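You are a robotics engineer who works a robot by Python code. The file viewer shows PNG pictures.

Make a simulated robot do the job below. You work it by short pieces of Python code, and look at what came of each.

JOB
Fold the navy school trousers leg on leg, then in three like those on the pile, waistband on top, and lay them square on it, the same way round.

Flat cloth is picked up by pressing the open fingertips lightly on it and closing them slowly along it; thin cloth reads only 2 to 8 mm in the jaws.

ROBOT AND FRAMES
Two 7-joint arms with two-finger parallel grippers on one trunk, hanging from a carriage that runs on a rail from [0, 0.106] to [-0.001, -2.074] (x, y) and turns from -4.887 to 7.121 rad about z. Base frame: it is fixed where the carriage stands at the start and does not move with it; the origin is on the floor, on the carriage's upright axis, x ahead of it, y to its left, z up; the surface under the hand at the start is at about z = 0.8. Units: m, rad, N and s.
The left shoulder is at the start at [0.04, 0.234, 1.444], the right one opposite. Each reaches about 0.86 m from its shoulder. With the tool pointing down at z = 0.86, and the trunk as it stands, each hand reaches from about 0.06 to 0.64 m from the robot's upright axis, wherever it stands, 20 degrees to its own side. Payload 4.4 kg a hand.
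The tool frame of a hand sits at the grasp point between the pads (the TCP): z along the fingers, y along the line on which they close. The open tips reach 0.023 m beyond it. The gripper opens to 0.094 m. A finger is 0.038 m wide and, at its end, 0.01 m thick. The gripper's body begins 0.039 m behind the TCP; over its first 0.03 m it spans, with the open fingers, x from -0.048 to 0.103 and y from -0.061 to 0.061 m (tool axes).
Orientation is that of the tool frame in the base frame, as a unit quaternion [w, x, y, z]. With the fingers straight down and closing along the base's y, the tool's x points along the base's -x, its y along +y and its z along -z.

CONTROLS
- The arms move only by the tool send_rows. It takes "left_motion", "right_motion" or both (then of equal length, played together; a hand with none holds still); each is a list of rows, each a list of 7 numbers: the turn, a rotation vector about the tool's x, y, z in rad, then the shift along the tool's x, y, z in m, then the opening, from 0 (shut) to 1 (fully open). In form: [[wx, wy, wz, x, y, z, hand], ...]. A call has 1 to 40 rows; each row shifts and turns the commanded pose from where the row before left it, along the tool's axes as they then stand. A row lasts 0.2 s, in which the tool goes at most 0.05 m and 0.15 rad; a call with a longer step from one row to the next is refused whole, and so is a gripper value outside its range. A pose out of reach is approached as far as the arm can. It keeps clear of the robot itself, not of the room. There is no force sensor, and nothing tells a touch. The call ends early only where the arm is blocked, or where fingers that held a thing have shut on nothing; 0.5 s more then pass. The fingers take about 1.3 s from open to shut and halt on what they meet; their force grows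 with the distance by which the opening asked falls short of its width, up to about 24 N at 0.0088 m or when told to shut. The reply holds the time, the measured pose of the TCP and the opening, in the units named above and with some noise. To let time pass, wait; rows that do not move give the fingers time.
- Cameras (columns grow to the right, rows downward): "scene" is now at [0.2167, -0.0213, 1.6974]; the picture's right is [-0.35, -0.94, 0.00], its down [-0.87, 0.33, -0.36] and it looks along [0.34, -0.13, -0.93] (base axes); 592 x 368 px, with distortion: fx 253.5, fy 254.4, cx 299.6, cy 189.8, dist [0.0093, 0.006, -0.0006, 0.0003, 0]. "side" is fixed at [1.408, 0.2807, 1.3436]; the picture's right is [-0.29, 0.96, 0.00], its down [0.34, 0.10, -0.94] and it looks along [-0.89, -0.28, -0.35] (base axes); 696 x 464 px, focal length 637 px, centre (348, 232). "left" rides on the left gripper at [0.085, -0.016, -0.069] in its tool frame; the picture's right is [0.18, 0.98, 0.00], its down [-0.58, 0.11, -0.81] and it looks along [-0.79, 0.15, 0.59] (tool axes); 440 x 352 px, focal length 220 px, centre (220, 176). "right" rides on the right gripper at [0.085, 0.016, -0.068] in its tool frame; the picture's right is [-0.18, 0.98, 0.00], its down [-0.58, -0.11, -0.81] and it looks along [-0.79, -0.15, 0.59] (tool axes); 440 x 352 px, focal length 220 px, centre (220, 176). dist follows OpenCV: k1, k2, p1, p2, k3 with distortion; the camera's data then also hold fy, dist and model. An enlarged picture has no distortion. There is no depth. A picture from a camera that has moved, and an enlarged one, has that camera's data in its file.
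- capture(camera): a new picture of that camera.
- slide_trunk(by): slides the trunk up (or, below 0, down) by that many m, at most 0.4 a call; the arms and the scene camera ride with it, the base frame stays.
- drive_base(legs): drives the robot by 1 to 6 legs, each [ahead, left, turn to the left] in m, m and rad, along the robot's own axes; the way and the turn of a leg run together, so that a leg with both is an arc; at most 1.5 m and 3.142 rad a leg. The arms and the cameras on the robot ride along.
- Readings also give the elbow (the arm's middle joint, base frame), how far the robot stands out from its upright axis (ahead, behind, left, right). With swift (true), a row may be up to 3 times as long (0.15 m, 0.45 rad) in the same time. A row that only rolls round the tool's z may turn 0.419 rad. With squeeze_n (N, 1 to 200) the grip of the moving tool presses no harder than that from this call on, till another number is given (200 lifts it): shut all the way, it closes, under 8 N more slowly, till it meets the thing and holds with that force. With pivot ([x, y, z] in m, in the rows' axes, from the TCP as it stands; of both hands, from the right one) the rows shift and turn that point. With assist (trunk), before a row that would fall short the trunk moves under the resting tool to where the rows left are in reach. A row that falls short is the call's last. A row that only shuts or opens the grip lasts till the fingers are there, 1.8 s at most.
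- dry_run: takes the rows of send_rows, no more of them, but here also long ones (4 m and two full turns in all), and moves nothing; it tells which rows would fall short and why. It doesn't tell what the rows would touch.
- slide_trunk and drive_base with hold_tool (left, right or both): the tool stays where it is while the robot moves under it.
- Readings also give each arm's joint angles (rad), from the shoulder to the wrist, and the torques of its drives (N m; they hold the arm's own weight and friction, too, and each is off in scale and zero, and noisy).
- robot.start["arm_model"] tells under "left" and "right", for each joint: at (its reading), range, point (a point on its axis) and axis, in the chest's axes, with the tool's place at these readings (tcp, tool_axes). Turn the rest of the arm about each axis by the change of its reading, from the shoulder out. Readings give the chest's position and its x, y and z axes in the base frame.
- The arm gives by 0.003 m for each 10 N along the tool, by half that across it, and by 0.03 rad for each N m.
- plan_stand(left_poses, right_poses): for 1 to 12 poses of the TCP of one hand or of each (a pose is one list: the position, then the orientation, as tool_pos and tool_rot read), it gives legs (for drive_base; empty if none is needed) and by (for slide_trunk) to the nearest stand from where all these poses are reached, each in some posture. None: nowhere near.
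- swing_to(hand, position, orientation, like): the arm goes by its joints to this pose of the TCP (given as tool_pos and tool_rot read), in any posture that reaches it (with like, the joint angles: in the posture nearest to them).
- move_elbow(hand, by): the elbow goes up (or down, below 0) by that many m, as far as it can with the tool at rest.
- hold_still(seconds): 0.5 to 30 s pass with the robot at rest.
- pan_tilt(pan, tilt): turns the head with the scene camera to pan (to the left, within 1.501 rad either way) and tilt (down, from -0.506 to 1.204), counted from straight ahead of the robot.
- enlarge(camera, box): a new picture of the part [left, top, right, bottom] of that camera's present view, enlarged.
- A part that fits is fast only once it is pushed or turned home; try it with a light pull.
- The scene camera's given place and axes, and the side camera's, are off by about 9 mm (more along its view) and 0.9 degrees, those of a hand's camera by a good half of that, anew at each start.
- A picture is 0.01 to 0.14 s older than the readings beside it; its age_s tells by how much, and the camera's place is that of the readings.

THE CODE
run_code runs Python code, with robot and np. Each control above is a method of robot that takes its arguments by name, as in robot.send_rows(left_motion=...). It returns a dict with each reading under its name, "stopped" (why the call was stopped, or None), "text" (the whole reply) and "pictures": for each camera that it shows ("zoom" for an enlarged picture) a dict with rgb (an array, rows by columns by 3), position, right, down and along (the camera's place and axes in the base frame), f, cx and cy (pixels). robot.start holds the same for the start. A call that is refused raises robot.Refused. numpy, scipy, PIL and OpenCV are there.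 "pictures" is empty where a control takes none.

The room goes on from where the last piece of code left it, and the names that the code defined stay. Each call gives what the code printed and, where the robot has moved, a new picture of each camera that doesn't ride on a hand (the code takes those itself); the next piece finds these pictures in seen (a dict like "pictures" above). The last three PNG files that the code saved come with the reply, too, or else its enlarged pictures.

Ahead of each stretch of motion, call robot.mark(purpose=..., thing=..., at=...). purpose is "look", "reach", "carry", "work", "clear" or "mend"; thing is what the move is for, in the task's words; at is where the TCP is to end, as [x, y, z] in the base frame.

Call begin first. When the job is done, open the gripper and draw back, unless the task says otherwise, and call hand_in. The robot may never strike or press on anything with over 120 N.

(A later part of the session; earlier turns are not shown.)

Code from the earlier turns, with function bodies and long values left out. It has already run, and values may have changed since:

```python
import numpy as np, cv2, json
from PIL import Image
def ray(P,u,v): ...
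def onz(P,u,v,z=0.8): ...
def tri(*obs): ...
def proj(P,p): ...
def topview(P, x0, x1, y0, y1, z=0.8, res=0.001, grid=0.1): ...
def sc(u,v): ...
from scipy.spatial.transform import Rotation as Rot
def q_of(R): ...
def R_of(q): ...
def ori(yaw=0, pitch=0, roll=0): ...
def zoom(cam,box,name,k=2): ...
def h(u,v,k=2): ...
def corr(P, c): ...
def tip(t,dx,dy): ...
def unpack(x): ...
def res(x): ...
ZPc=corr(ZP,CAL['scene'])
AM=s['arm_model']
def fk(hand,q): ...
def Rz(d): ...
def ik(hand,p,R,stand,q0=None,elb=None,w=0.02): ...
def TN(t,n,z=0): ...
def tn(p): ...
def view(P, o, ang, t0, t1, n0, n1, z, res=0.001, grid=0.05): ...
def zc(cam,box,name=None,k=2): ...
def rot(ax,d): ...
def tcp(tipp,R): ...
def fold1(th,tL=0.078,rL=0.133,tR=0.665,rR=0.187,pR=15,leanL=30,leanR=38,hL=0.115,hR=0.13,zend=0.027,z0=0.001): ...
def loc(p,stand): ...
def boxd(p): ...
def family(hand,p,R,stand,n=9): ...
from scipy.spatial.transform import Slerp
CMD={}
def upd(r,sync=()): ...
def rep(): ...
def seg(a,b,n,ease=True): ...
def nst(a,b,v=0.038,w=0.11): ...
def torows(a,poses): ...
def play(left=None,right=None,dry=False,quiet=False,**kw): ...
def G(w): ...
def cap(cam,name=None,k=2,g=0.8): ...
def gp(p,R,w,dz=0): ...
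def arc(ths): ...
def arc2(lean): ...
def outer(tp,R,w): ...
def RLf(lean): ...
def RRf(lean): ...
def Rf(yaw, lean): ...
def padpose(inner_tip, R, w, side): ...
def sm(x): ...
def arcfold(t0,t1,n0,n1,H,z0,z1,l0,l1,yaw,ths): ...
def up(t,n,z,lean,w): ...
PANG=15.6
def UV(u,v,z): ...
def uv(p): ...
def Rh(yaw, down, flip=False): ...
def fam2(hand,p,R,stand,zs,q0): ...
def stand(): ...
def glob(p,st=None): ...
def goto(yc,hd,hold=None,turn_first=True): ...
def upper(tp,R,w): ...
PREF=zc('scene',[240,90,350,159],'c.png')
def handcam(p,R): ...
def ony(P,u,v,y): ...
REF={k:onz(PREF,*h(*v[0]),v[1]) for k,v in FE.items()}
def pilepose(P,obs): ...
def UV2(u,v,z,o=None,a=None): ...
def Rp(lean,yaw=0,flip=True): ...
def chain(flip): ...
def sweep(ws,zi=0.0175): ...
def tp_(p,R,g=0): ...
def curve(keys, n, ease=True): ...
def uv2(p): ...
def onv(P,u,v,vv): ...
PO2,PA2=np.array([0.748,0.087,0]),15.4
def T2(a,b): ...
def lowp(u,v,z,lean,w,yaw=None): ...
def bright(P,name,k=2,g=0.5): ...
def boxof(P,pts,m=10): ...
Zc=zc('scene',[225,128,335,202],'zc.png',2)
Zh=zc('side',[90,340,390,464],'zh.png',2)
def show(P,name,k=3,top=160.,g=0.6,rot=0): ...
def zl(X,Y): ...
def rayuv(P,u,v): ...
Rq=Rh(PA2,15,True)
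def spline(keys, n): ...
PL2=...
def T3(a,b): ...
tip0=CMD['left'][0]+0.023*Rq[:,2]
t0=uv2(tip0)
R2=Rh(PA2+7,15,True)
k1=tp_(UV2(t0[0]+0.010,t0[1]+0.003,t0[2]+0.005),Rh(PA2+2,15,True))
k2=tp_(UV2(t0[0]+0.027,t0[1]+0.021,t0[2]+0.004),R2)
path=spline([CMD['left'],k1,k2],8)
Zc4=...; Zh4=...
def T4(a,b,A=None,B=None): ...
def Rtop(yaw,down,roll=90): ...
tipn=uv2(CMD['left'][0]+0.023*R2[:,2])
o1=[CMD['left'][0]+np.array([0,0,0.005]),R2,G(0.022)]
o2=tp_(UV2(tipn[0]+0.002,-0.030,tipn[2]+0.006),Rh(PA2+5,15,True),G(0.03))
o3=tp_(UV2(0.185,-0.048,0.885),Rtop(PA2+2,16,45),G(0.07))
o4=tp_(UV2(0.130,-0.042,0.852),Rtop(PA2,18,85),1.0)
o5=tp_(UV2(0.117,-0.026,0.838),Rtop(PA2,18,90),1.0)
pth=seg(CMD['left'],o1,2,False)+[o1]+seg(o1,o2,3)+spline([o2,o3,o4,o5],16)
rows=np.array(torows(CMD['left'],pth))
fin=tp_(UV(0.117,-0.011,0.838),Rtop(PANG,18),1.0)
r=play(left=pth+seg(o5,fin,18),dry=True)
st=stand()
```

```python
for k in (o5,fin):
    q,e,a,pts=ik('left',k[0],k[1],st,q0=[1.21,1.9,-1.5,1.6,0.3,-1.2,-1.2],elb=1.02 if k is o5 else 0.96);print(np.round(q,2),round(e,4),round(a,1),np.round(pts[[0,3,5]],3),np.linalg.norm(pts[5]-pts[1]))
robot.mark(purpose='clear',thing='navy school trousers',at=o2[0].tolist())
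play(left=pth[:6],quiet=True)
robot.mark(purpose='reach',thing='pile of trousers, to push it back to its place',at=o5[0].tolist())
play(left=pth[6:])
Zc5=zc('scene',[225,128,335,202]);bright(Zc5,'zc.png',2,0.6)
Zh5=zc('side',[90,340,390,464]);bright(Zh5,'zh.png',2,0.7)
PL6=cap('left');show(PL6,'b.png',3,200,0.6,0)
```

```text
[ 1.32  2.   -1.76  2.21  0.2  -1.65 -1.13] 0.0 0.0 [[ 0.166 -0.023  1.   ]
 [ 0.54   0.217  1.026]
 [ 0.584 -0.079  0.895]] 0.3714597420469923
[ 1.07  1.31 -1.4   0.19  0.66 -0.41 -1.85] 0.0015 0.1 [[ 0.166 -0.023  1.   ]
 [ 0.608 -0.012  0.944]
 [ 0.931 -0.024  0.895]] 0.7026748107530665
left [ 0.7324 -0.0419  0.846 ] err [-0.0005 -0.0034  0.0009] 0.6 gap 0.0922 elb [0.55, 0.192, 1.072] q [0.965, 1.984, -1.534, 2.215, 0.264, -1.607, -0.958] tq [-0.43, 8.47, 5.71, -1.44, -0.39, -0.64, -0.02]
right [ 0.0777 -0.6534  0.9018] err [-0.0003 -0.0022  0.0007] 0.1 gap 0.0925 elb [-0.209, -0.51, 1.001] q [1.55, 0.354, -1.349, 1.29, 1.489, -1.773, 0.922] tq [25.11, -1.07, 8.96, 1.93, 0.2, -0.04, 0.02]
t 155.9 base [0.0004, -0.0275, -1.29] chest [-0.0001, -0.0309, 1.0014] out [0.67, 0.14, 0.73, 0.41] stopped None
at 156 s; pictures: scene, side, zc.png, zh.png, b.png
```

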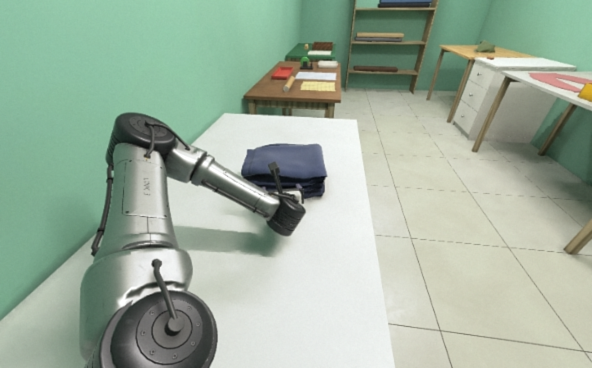

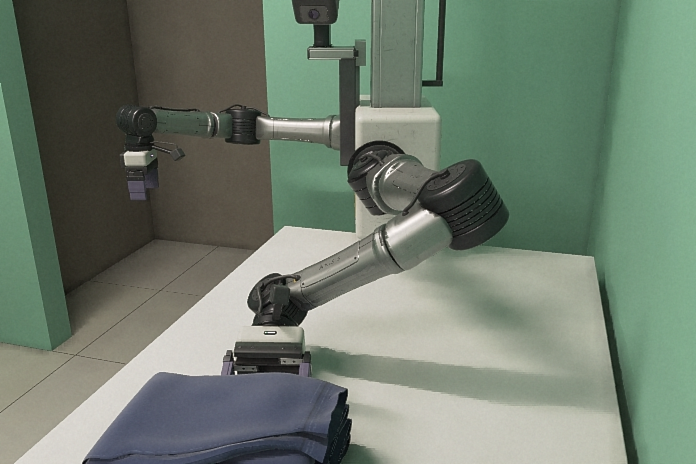

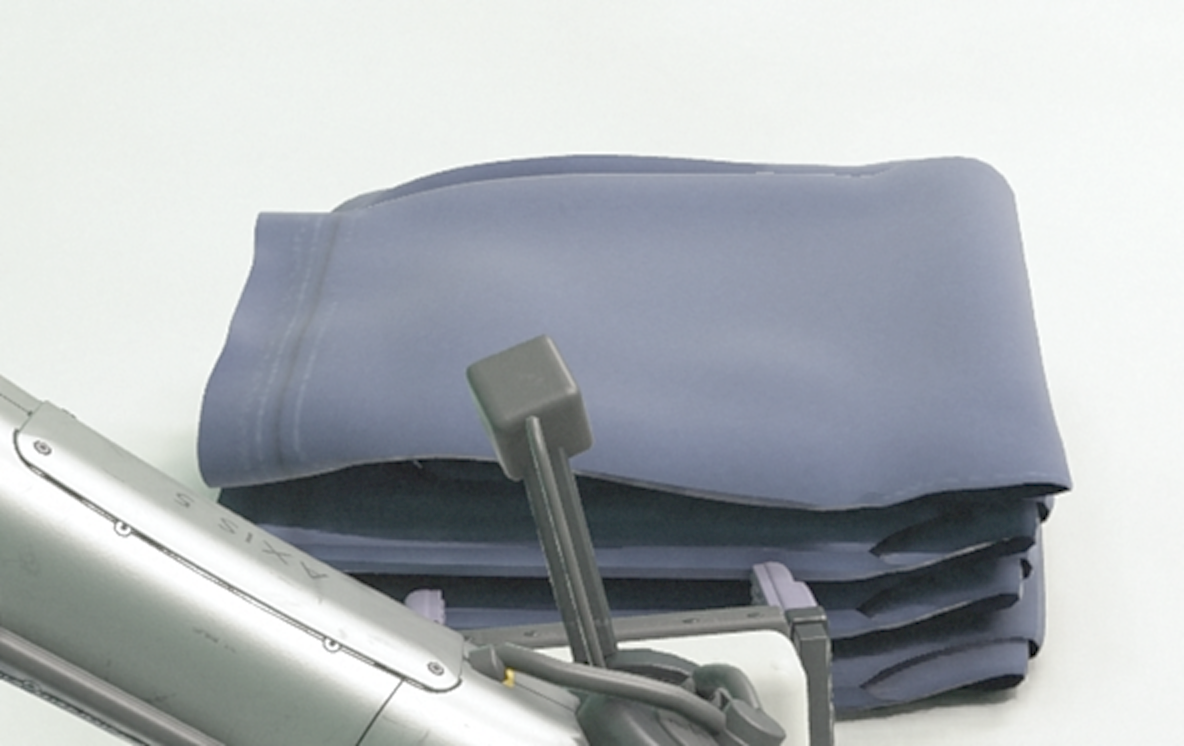

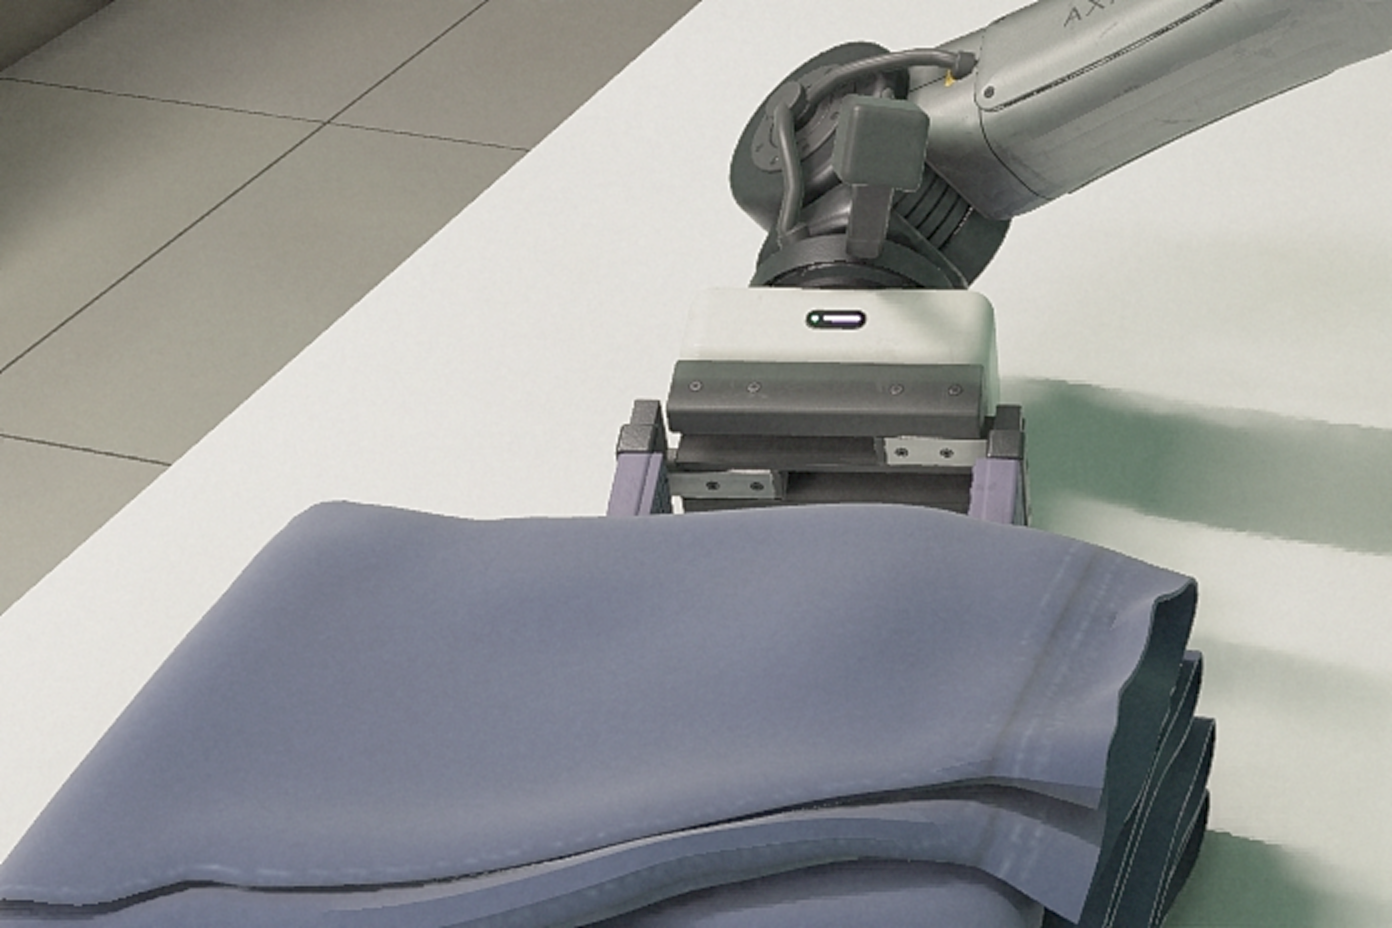

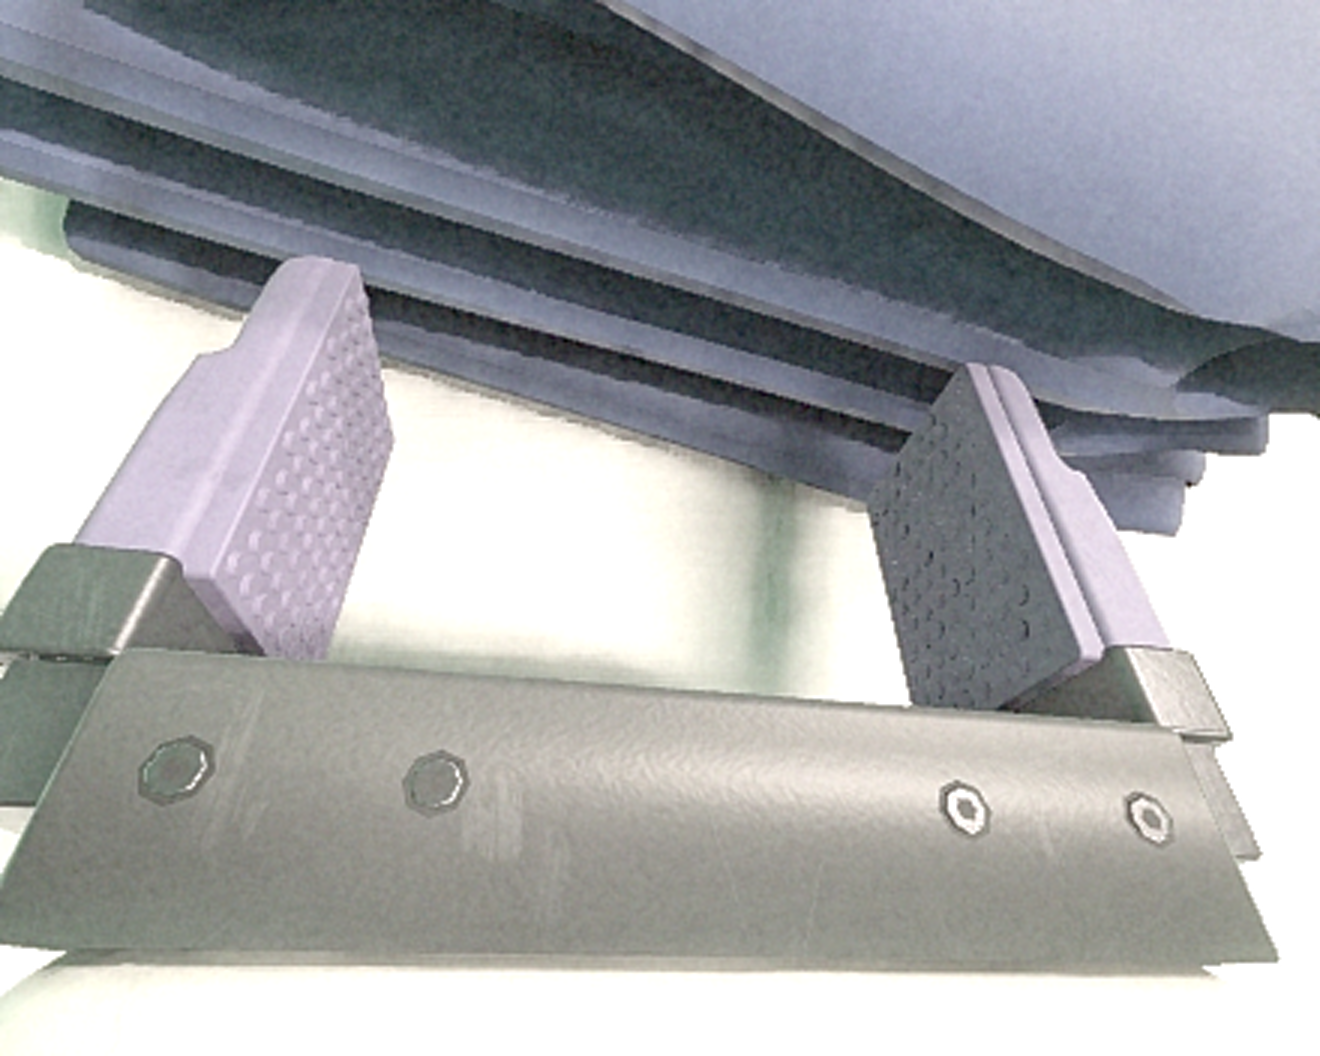

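```python
print('before');pilepose(Zc,{'crotch':(860,510),'nearR':(1018,452),'botcrotch':(852,640)})
print('now');PO3,PA3=pilepose(Zc5,{'crotch':(872,552),'nearR':(1054,500),'botcrotch':(862,688)})
print(PO3,PA3,PO2,PA2)
def Tw(a,b,A,B): return tri((A,*h(*a)),(B,*h(*b)))
def uvp(p,o,a): 
    d=np.array(p)-o;return np.array([-d@Rz(a)[:,1],d@Rz(a)[:,0],p[2]])
for nm,a,b in [('waist near',(1195,585),(200,455)),('waist far',(1103,790),(259,213)),('fold near',(312,508),(1068,482))]:
    p,e=Tw(a,b,Zh5,Zc5);print(nm,np.round(uvp(p,PO3,PA3),3),np.round(e,4))
print('fold far',np.round(uvp(onz(Zc5,*h(985,163),0.891),PO3,PA3),3))
print('pile waist corners',[np.round(uvp(onz(Zh5,*h(*p),z),PO3,PA3),3) for p,z in [((1200,653),0.86),((1213,720),0.836),((1208,792),0.815)]])
print('before',[np.round(uv2(onz(Zh4,*h(*p),z)),3) for p,z in [((1210,644),0.86),((1222,711),0.836)]])
```

```text
before
turn 2.3 corner [0.7403 0.0839] centre shift [-0.3371 -0.0496] resid [0.0003 0.0005 0.0005]
now
turn -3.3 corner [0.7362 0.0819] centre shift [-0.3503 -0.0647] resid [0.0013 0.0032 0.0024]
[0.7362 0.0819 0.    ] 12.316769636277506 [0.748 0.087 0.   ] 15.4
waist near [0.003 0.027 0.886] [0.0004 0.0004]
waist far [0.015 0.14  0.908] [0.0002 0.0002]
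fold near [ 0.258 -0.002  0.881] [0.0015 0.0015]
fold far [0.264 0.191 0.891]
pile waist corners [array([0.002, 0.02 , 0.86 ]), array([-0.002,  0.017,  0.836]), array([-0.001,  0.022,  0.815])]
before [array([0.002, 0.003, 0.86 ]), array([-0.001,  0.001,  0.836])]
at 156 s; pictures: none, as the robot has not moved
```

```python
A=[];B=[]
for p0,p1,z in [((1210,644),(1200,653),0.86),((1222,711),(1213,720),0.836)]:
    A.append(onz(Zh4,*h(*p0),z));B.append(onz(Zh5,*h(*p1),z))
for p0,p1,z in [((860,510),(872,552),0.855),((1018,452),(1054,500),0.859),((852,640),(862,688),0.808)]:
    A.append(onz(Zc,*h(*p0),z));B.append(onz(Zc5,*h(*p1),z))
A=np.array(A)[:,:2];B=np.array(B)[:,:2]
print(np.round([uv2(np.r_[b,0])[:2]-uv2(np.r_[a,0])[:2] for a,b in zip(A,B)],4))
a=A-A.mean(0);b=B-B.mean(0);th=np.degrees(np.arctan2((a[:,0]*b[:,1]-a[:,1]*b[:,0]).sum(),(a*b).sum()));Rr=Rz(th)[:2,:2];t=B.mean(0)-Rr@A.mean(0)
PO3=np.r_[Rr@PO2[:2]+t,0];PA3=PA2+th;print(PO3,PA3,np.linalg.norm(A@Rr.T+t-B,axis=1))
for nm,a,b in [('waist near',(1195,585),(200,455)),('waist far',(1103,790),(259,213)),('fold near',(312,508),(1068,482))]:
    p,e=Tw(a,b,Zh5,Zc5);print(nm,np.round(uvp(p,PO3,PA3),3),np.round(e,4))
print('fold far',np.round(uvp(onz(Zc5,*h(985,163),0.891),PO3,PA3),3))
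print('pile crotch/nearR',[np.round(uvp(onz(Zc5,*h(*p),z),PO3,PA3),3) for p,z in [((872,552),0.855),((1054,500),0.859)]])
print('fingers',[np.round(uvp(CMD['left'][0]+CMD['left'][1]@np.array([0.019,s*0.052,0.023]),PO3,PA3),3) for s in (-1,1)])
acc=[]
for i in range(6):
    Z=zc('scene',[236,160,296,190]);acc.append(Z['rgb'].astype(float))
Z['rgb']=np.mean(acc,0);show(Z,'a.png',2,130);Zc6=Z
acc=[]
for i in range(6):
    Z=zc('side',[70,400,370,464]);acc.append(Z['rgb'].astype(float))
Z['rgb']=np.mean(acc,0);show(Z,'b.png',2,150);Zh6=Z
```

```text
[[ 0.0027  0.0041]
 [ 0.0024  0.004 ]
 [ 0.     -0.0235]
 [ 0.0054 -0.029 ]
 [-0.0008 -0.0256]]
[0.7524 0.0858 0.    ] 7.6858956901563085 [0.0005 0.0001 0.0009 0.003  0.0028]
waist near [0.002 0.01  0.886] [0.0004 0.0004]
waist far [0.005 0.124 0.908] [0.0002 0.0002]
fold near [0.259 0.002 0.881] [0.0015 0.0015]
fold far [0.249 0.196 0.891]
pile crotch/nearR [array([0.203, 0.004, 0.855]), array([0.26 , 0.026, 0.859])]
fingers [array([ 0.065, -0.015,  0.856]), array([ 0.168, -0.001,  0.856])]
at 156 s; pictures: a.png, b.png
```

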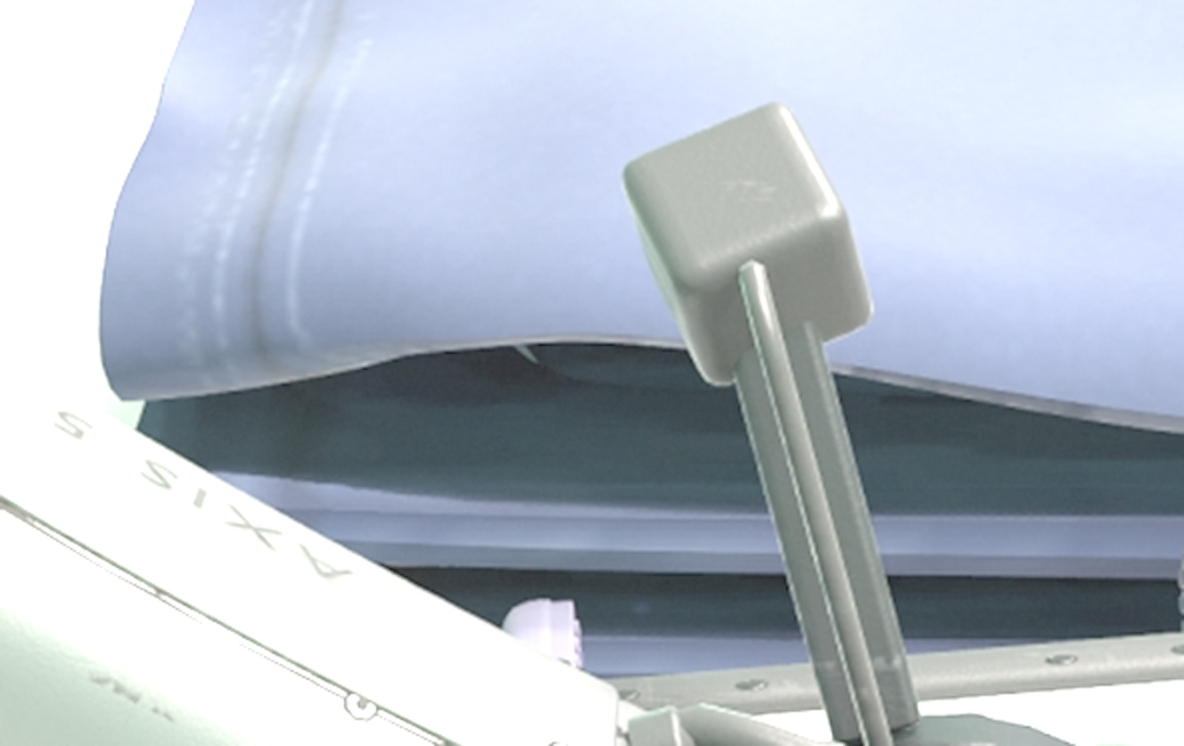

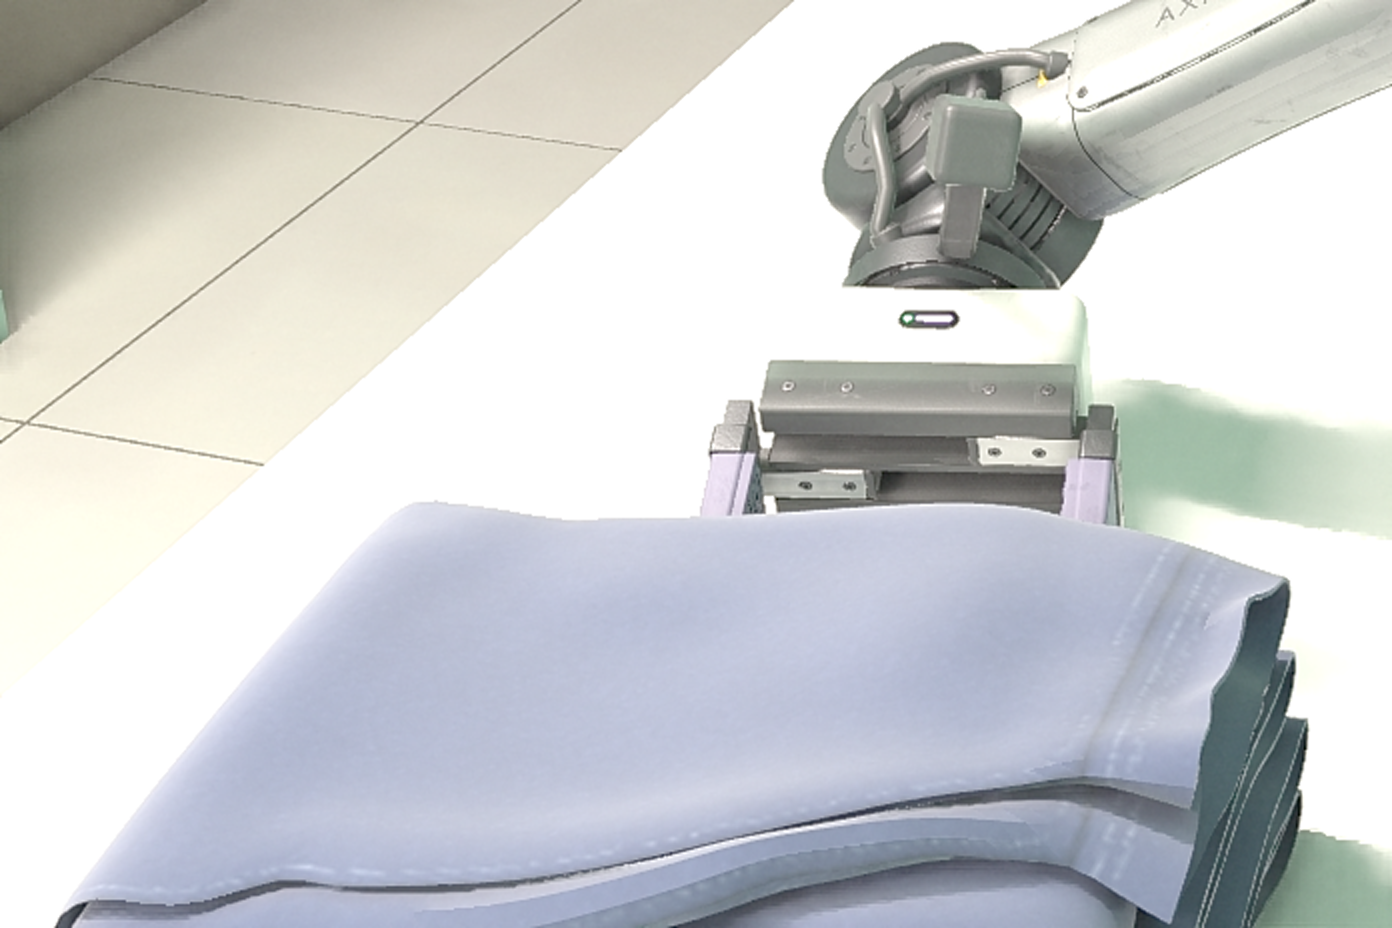

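```python
def crop(P,box,name,k=6,top=70.,g=0.6,rot=1):
    im=P['rgb'][box[1]:box[3],box[0]:box[2]].astype(np.float32)
    im=cv2.GaussianBlur(im,(0,0),0.7)
    im=(np.clip(im/top,0,1)**g*255).astype(np.uint8);im=np.ascontiguousarray(np.rot90(im,rot))
    Image.fromarray(cv2.resize(im,None,fx=k,fy=k,interpolation=cv2.INTER_CUBIC)).save(name)
crop(PL2,(200,0,320,150),'a.png',8,50.)
acc=[]
for i in range(8):
    Z=zc('side',[250,410,340,464]);acc.append(Z['rgb'].astype(float))
Z['rgb']=np.mean(acc,0);show(Z,'b.png',2,130);Zh7=Z
acc=[]
for i in range(10):
    Z=zc('scene',[243,170,279,186]);acc.append(Z['rgb'].astype(float))
Z['rgb']=np.mean(acc,0);show(Z,'c.png',2,55,1.0);Zc7=Z
```

```text
at 156 s; pictures: a.png, b.png, c.png
```

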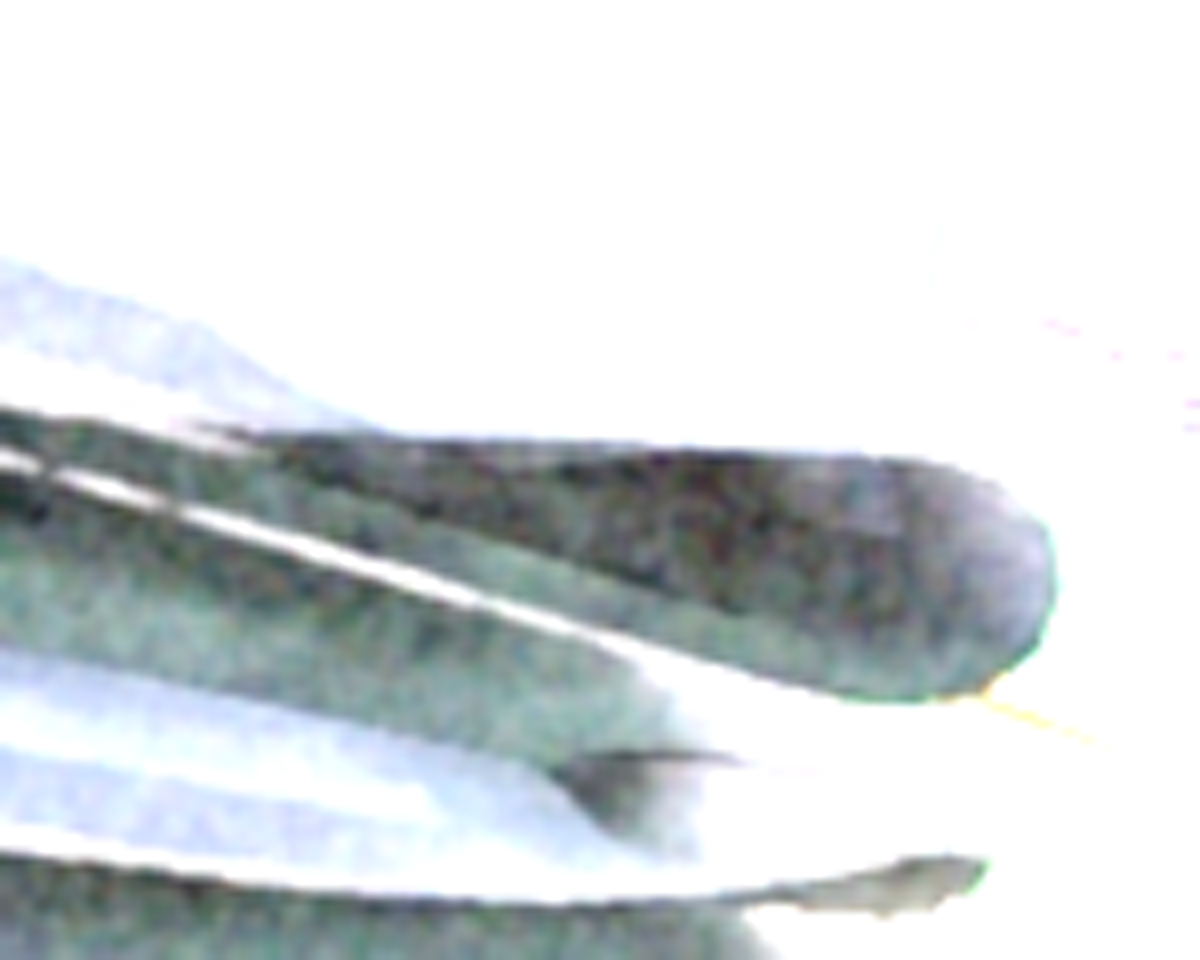

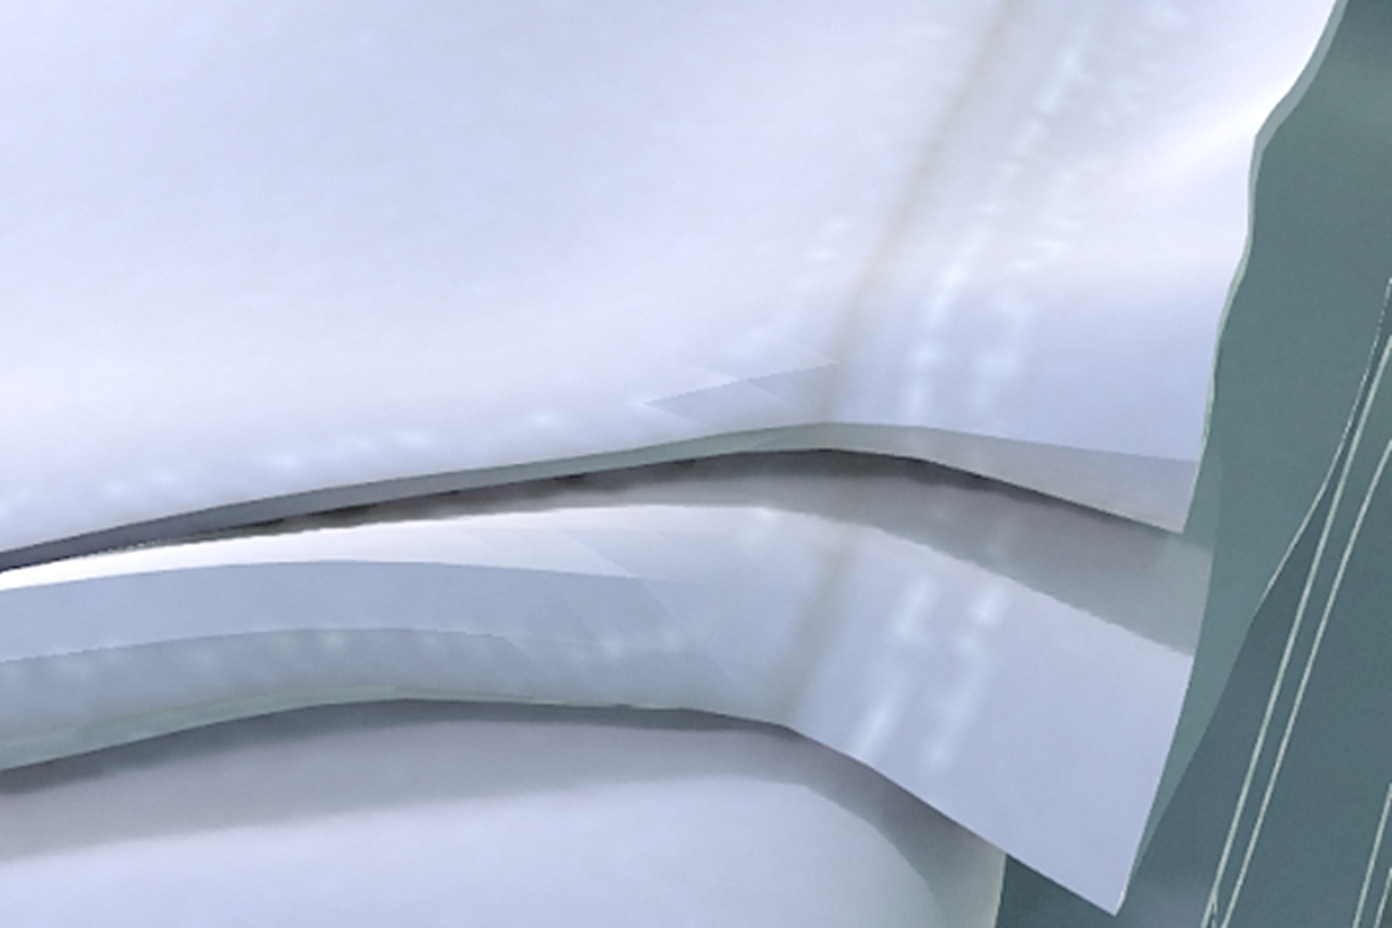

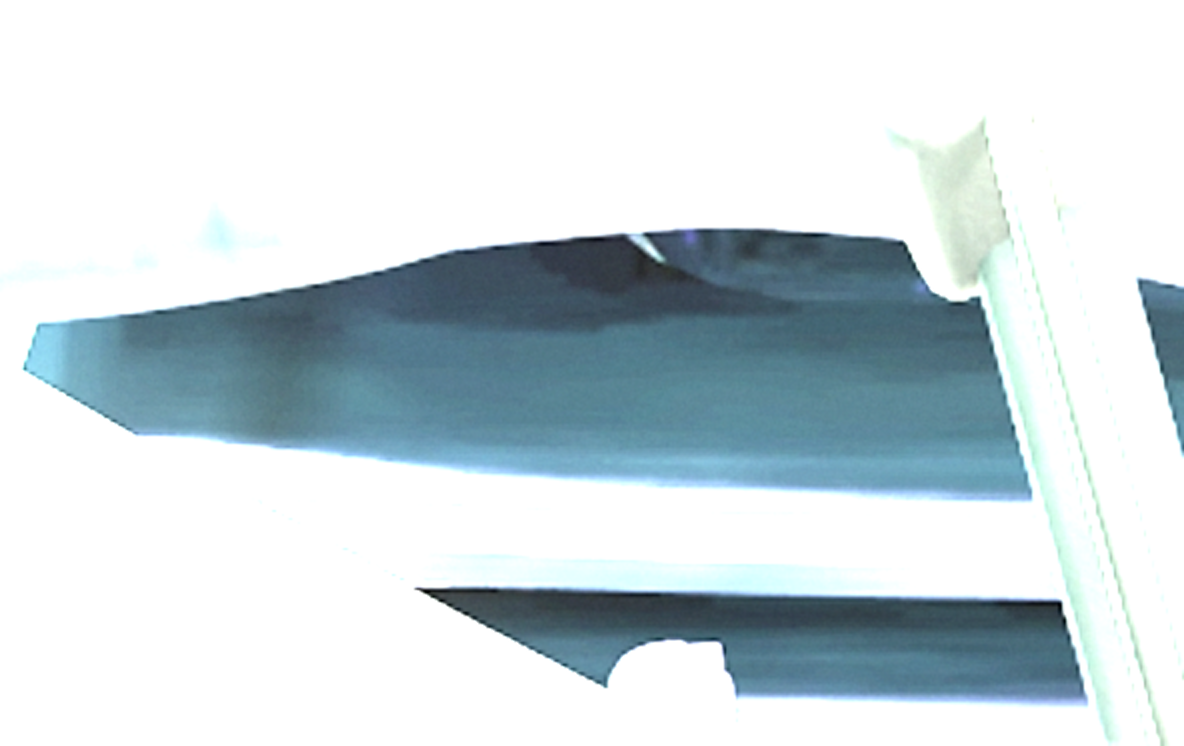

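```python
fin=tp_(UV(0.117,-0.014,0.838),Rtop(PANG,18),1.0)
n=26;a=CMD['left'];sl=Slerp([0,1],Rot.from_matrix([a[1],fin[1]]));path=[]
for i in range(1,n+1):
    f=i/n;f=0.2*f+0.8*f*f*(3-2*f)
    path.append([a[0]+(fin[0]-a[0])*f,sl(f).as_matrix(),1.0])
r=play(left=path,dry=True)
if 'every row' in r['text']:
    robot.mark(purpose='work',thing='pile of trousers: push it back to where it stood',at=fin[0].tolist())
    play(left=path)
    Zc8=zc('scene',[250,100,340,160]);bright(Zc8,'zc.png',2,0.6)
    PL7=cap('left');show(PL7,'b.png',3,200,0.6,0)
```

```text
DRY: every row is in reach
left [1.078  0.0134 0.8455] err [ 0.0001 -0.0033  0.0004] 0.1 gap 0.092 elb [0.609, 0.005, 0.95] q [1.035, 1.36, -1.356, 0.304, 0.576, -0.464, -1.761] tq [10.07, 11.44, 2.1, -2.67, -0.35, 0.09, -0.06]
right [ 0.078  -0.6533  0.9019] err [ 0.     -0.0021  0.0008] 0.1 gap 0.0925 elb [-0.209, -0.51, 1.0] q [1.552, 0.354, -1.347, 1.288, 1.491, -1.775, 0.922] tq [24.59, -0.95, 9.22, 2.23, 0.14, -0.16, 0.0]
t 161.6 base [0.0004, -0.0275, -1.29] chest [0.0001, -0.0308, 1.0001] out [0.67, 0.09, 1.08, 0.41] stopped None
at 162 s; pictures: scene, side, zc.png, b.png
```

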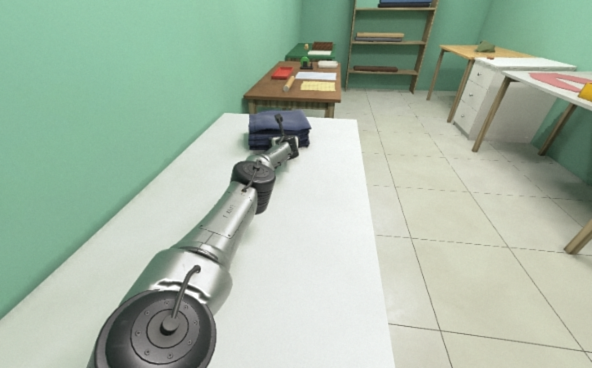

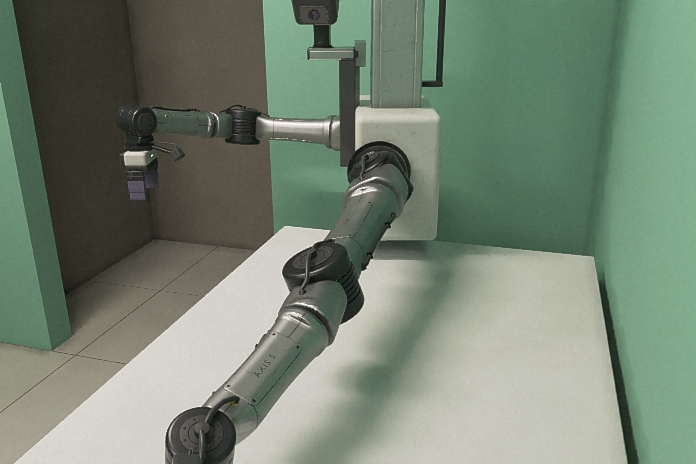

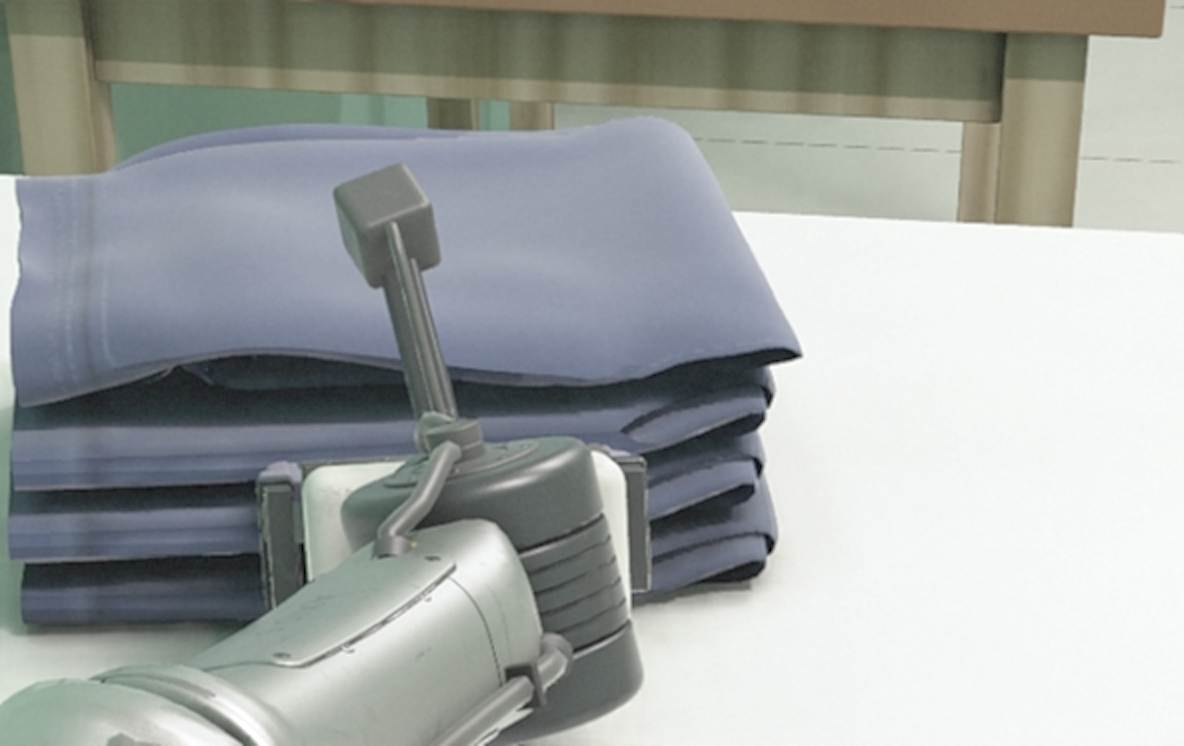

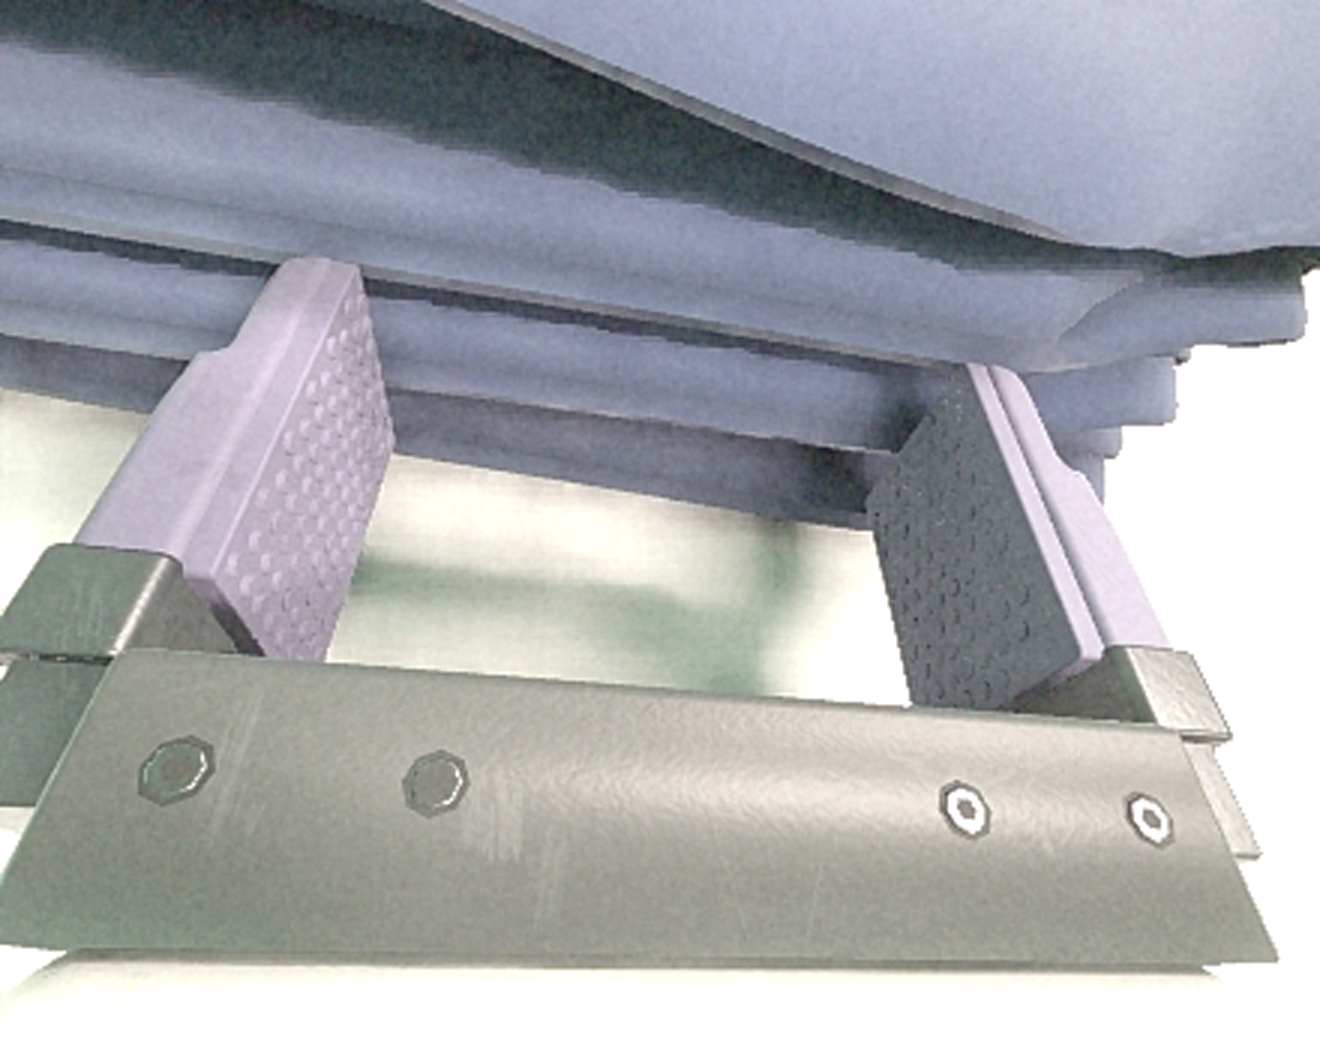

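```python
bright(PREF,'a.png',2,0.6)
Zc9=zc('scene',[240,102,322,156]);bright(Zc9,'b.png',2,0.6)
for nm,p,z in [('crotch',(622,432),0.855),('nearR',(772,375),0.859),('botleft',(22,622),0.803),('topleft',(14,432),0.86)]:
    w=onz(Zc8,*h(*p),z);print(nm,np.round(w,4),np.round(uv(w),4))
print({k:np.round(uv(v),4) for k,v in REF.items()})
print(PREF['position'],Zc9['position'])
```

```text
crotch [ 1.1289 -0.0376  0.855 ] [ 0.183  -0.0014  0.855 ]
nearR [ 1.1738 -0.0838  0.859 ] [0.2395 0.0295 0.859 ]
botleft [1.0662 0.1567 0.803 ] [-0.021  -0.0095  0.803 ]
topleft [1.0908 0.16   0.86  ] [-0.0176  0.0151  0.86  ]
{'crotch': array([0.2035, 0.0037, 0.855 ]), 'nearR': array([0.2581, 0.0208, 0.859 ]), 'hem': array([0.1867, 0.2183, 0.8535]), 'waistfar': array([0.0063, 0.1319, 0.864 ]), 'botcrotch': array([ 0.2014, -0.0007,  0.808 ])}
[ 0.1428 -0.1112  1.2971] [ 0.1428 -0.1679  1.2953]
at 162 s; pictures: a.png, b.png
```

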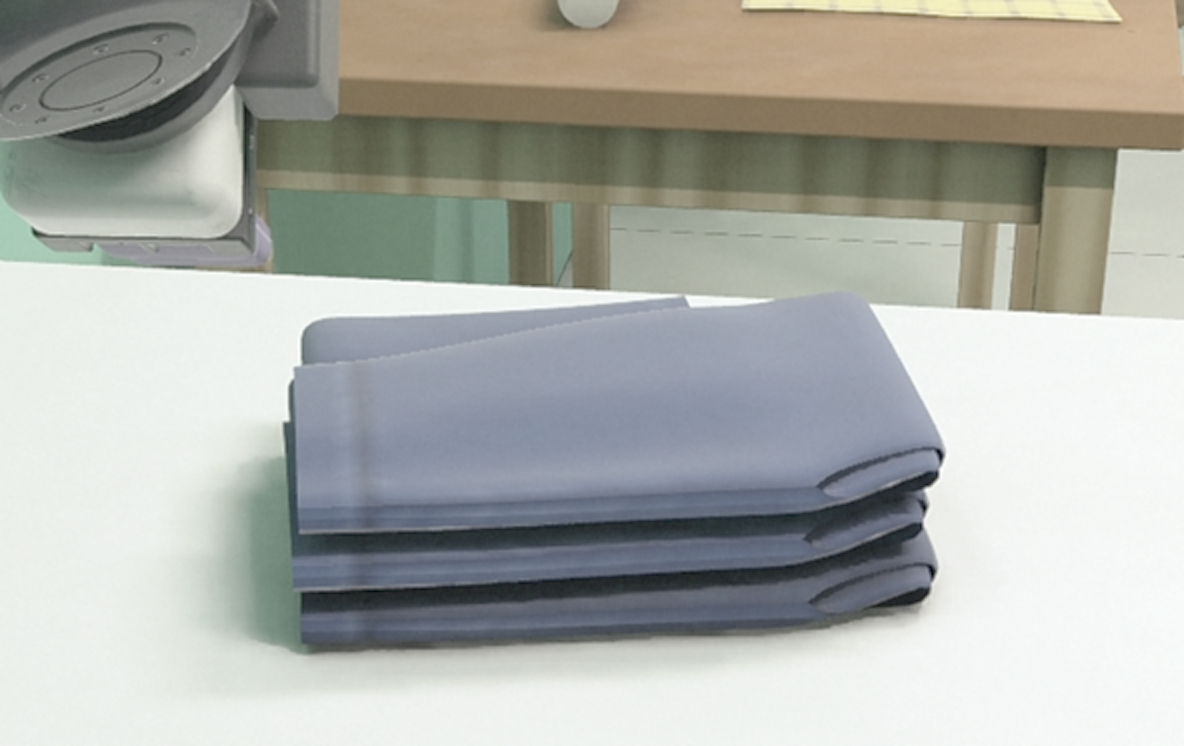

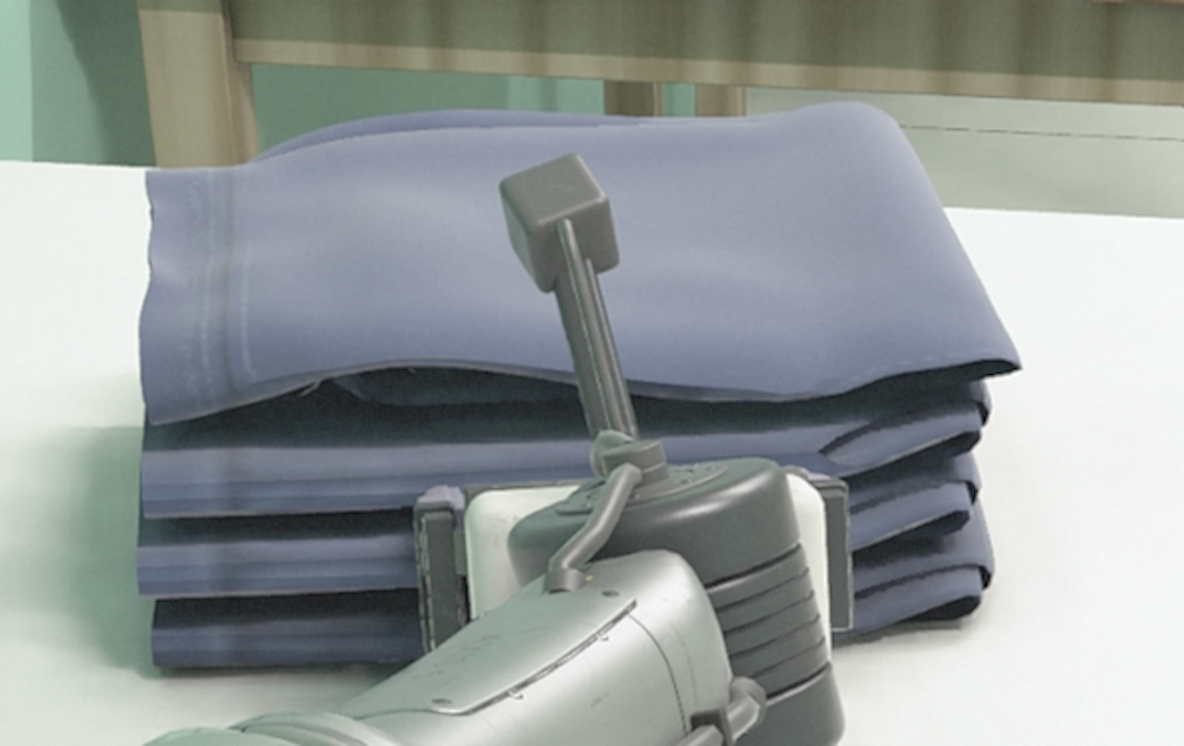

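```python
a=CMD['left']
b1=[a[0]-0.06*Rz(PANG)[:,0]+np.array([0,0,0.004]),a[1],1.0]
b2=[np.array([0.82,0.0,0.90]),Rtop(8,25),1.0]
path=spline([a,b1,b2],12)
r=play(left=path,dry=True)
if 'every row' in r['text']:
    robot.mark(purpose='clear',thing='pile with the navy school trousers',at=b2[0].tolist())
    play(left=path)
    Zf=zc('scene',[240,102,322,156]);bright(Zf,'b.png',2,0.6)
    ZLf=zc('left',[90,0,330,120]);show(ZLf,'c.png',3,200,0.6,0)
print('ref botleft',np.round(uv(onz(PREF,*h(302,645),0.803)),4))
print([k for k in ('SC','SCc','ZP','ZPc') if k in globals()],ZPc['position'],ZPc['rgb'].shape)
im=cv2.resize(ZPc['rgb'],None,fx=2,fy=2,interpolation=cv2.INTER_CUBIC);im=(255*(im/255.)**0.6).astype(np.uint8)
for k,v in list(REF.items())+[('bl',UV(0,0,0.803))]:
    p=proj(ZPc,v);cv2.circle(im,(int(p[0]*2+0.5),int(p[1]*2+0.5)),5,(255,0,0),1)
Image.fromarray(im).save('a.png')
```

```text
DRY: every row is in reach
left [ 0.8203 -0.0027  0.9008] err [ 0.0003 -0.0027  0.0008] 0.2 gap 0.092 elb [0.514, 0.23, 1.1] q [0.995, 2.142, -1.422, 1.974, 0.45, -1.119, -1.283] tq [-2.8, 9.06, 7.55, -1.6, -0.61, -0.21, 0.02]
right [ 0.0782 -0.6527  0.9017] err [ 0.0002 -0.0015  0.0006] 0.1 gap 0.0925 elb [-0.209, -0.51, 1.0] q [1.552, 0.354, -1.347, 1.288, 1.491, -1.775, 0.922] tq [25.08, -1.19, 8.7, 2.58, 0.08, -0.17, -0.06]
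t 164.4 base [0.0004, -0.0275, -1.29] chest [0.0003, -0.0303, 1.0002] out [0.67, 0.18, 0.83, 0.41] stopped None
ref botleft [-0.0006 -0.0003  0.803 ]
['SC', 'SCc', 'ZP', 'ZPc'] [ 0.2157 -0.0176  1.6921] (373, 592, 3)
at 164 s; pictures: scene, side, b.png, c.png, a.png
```

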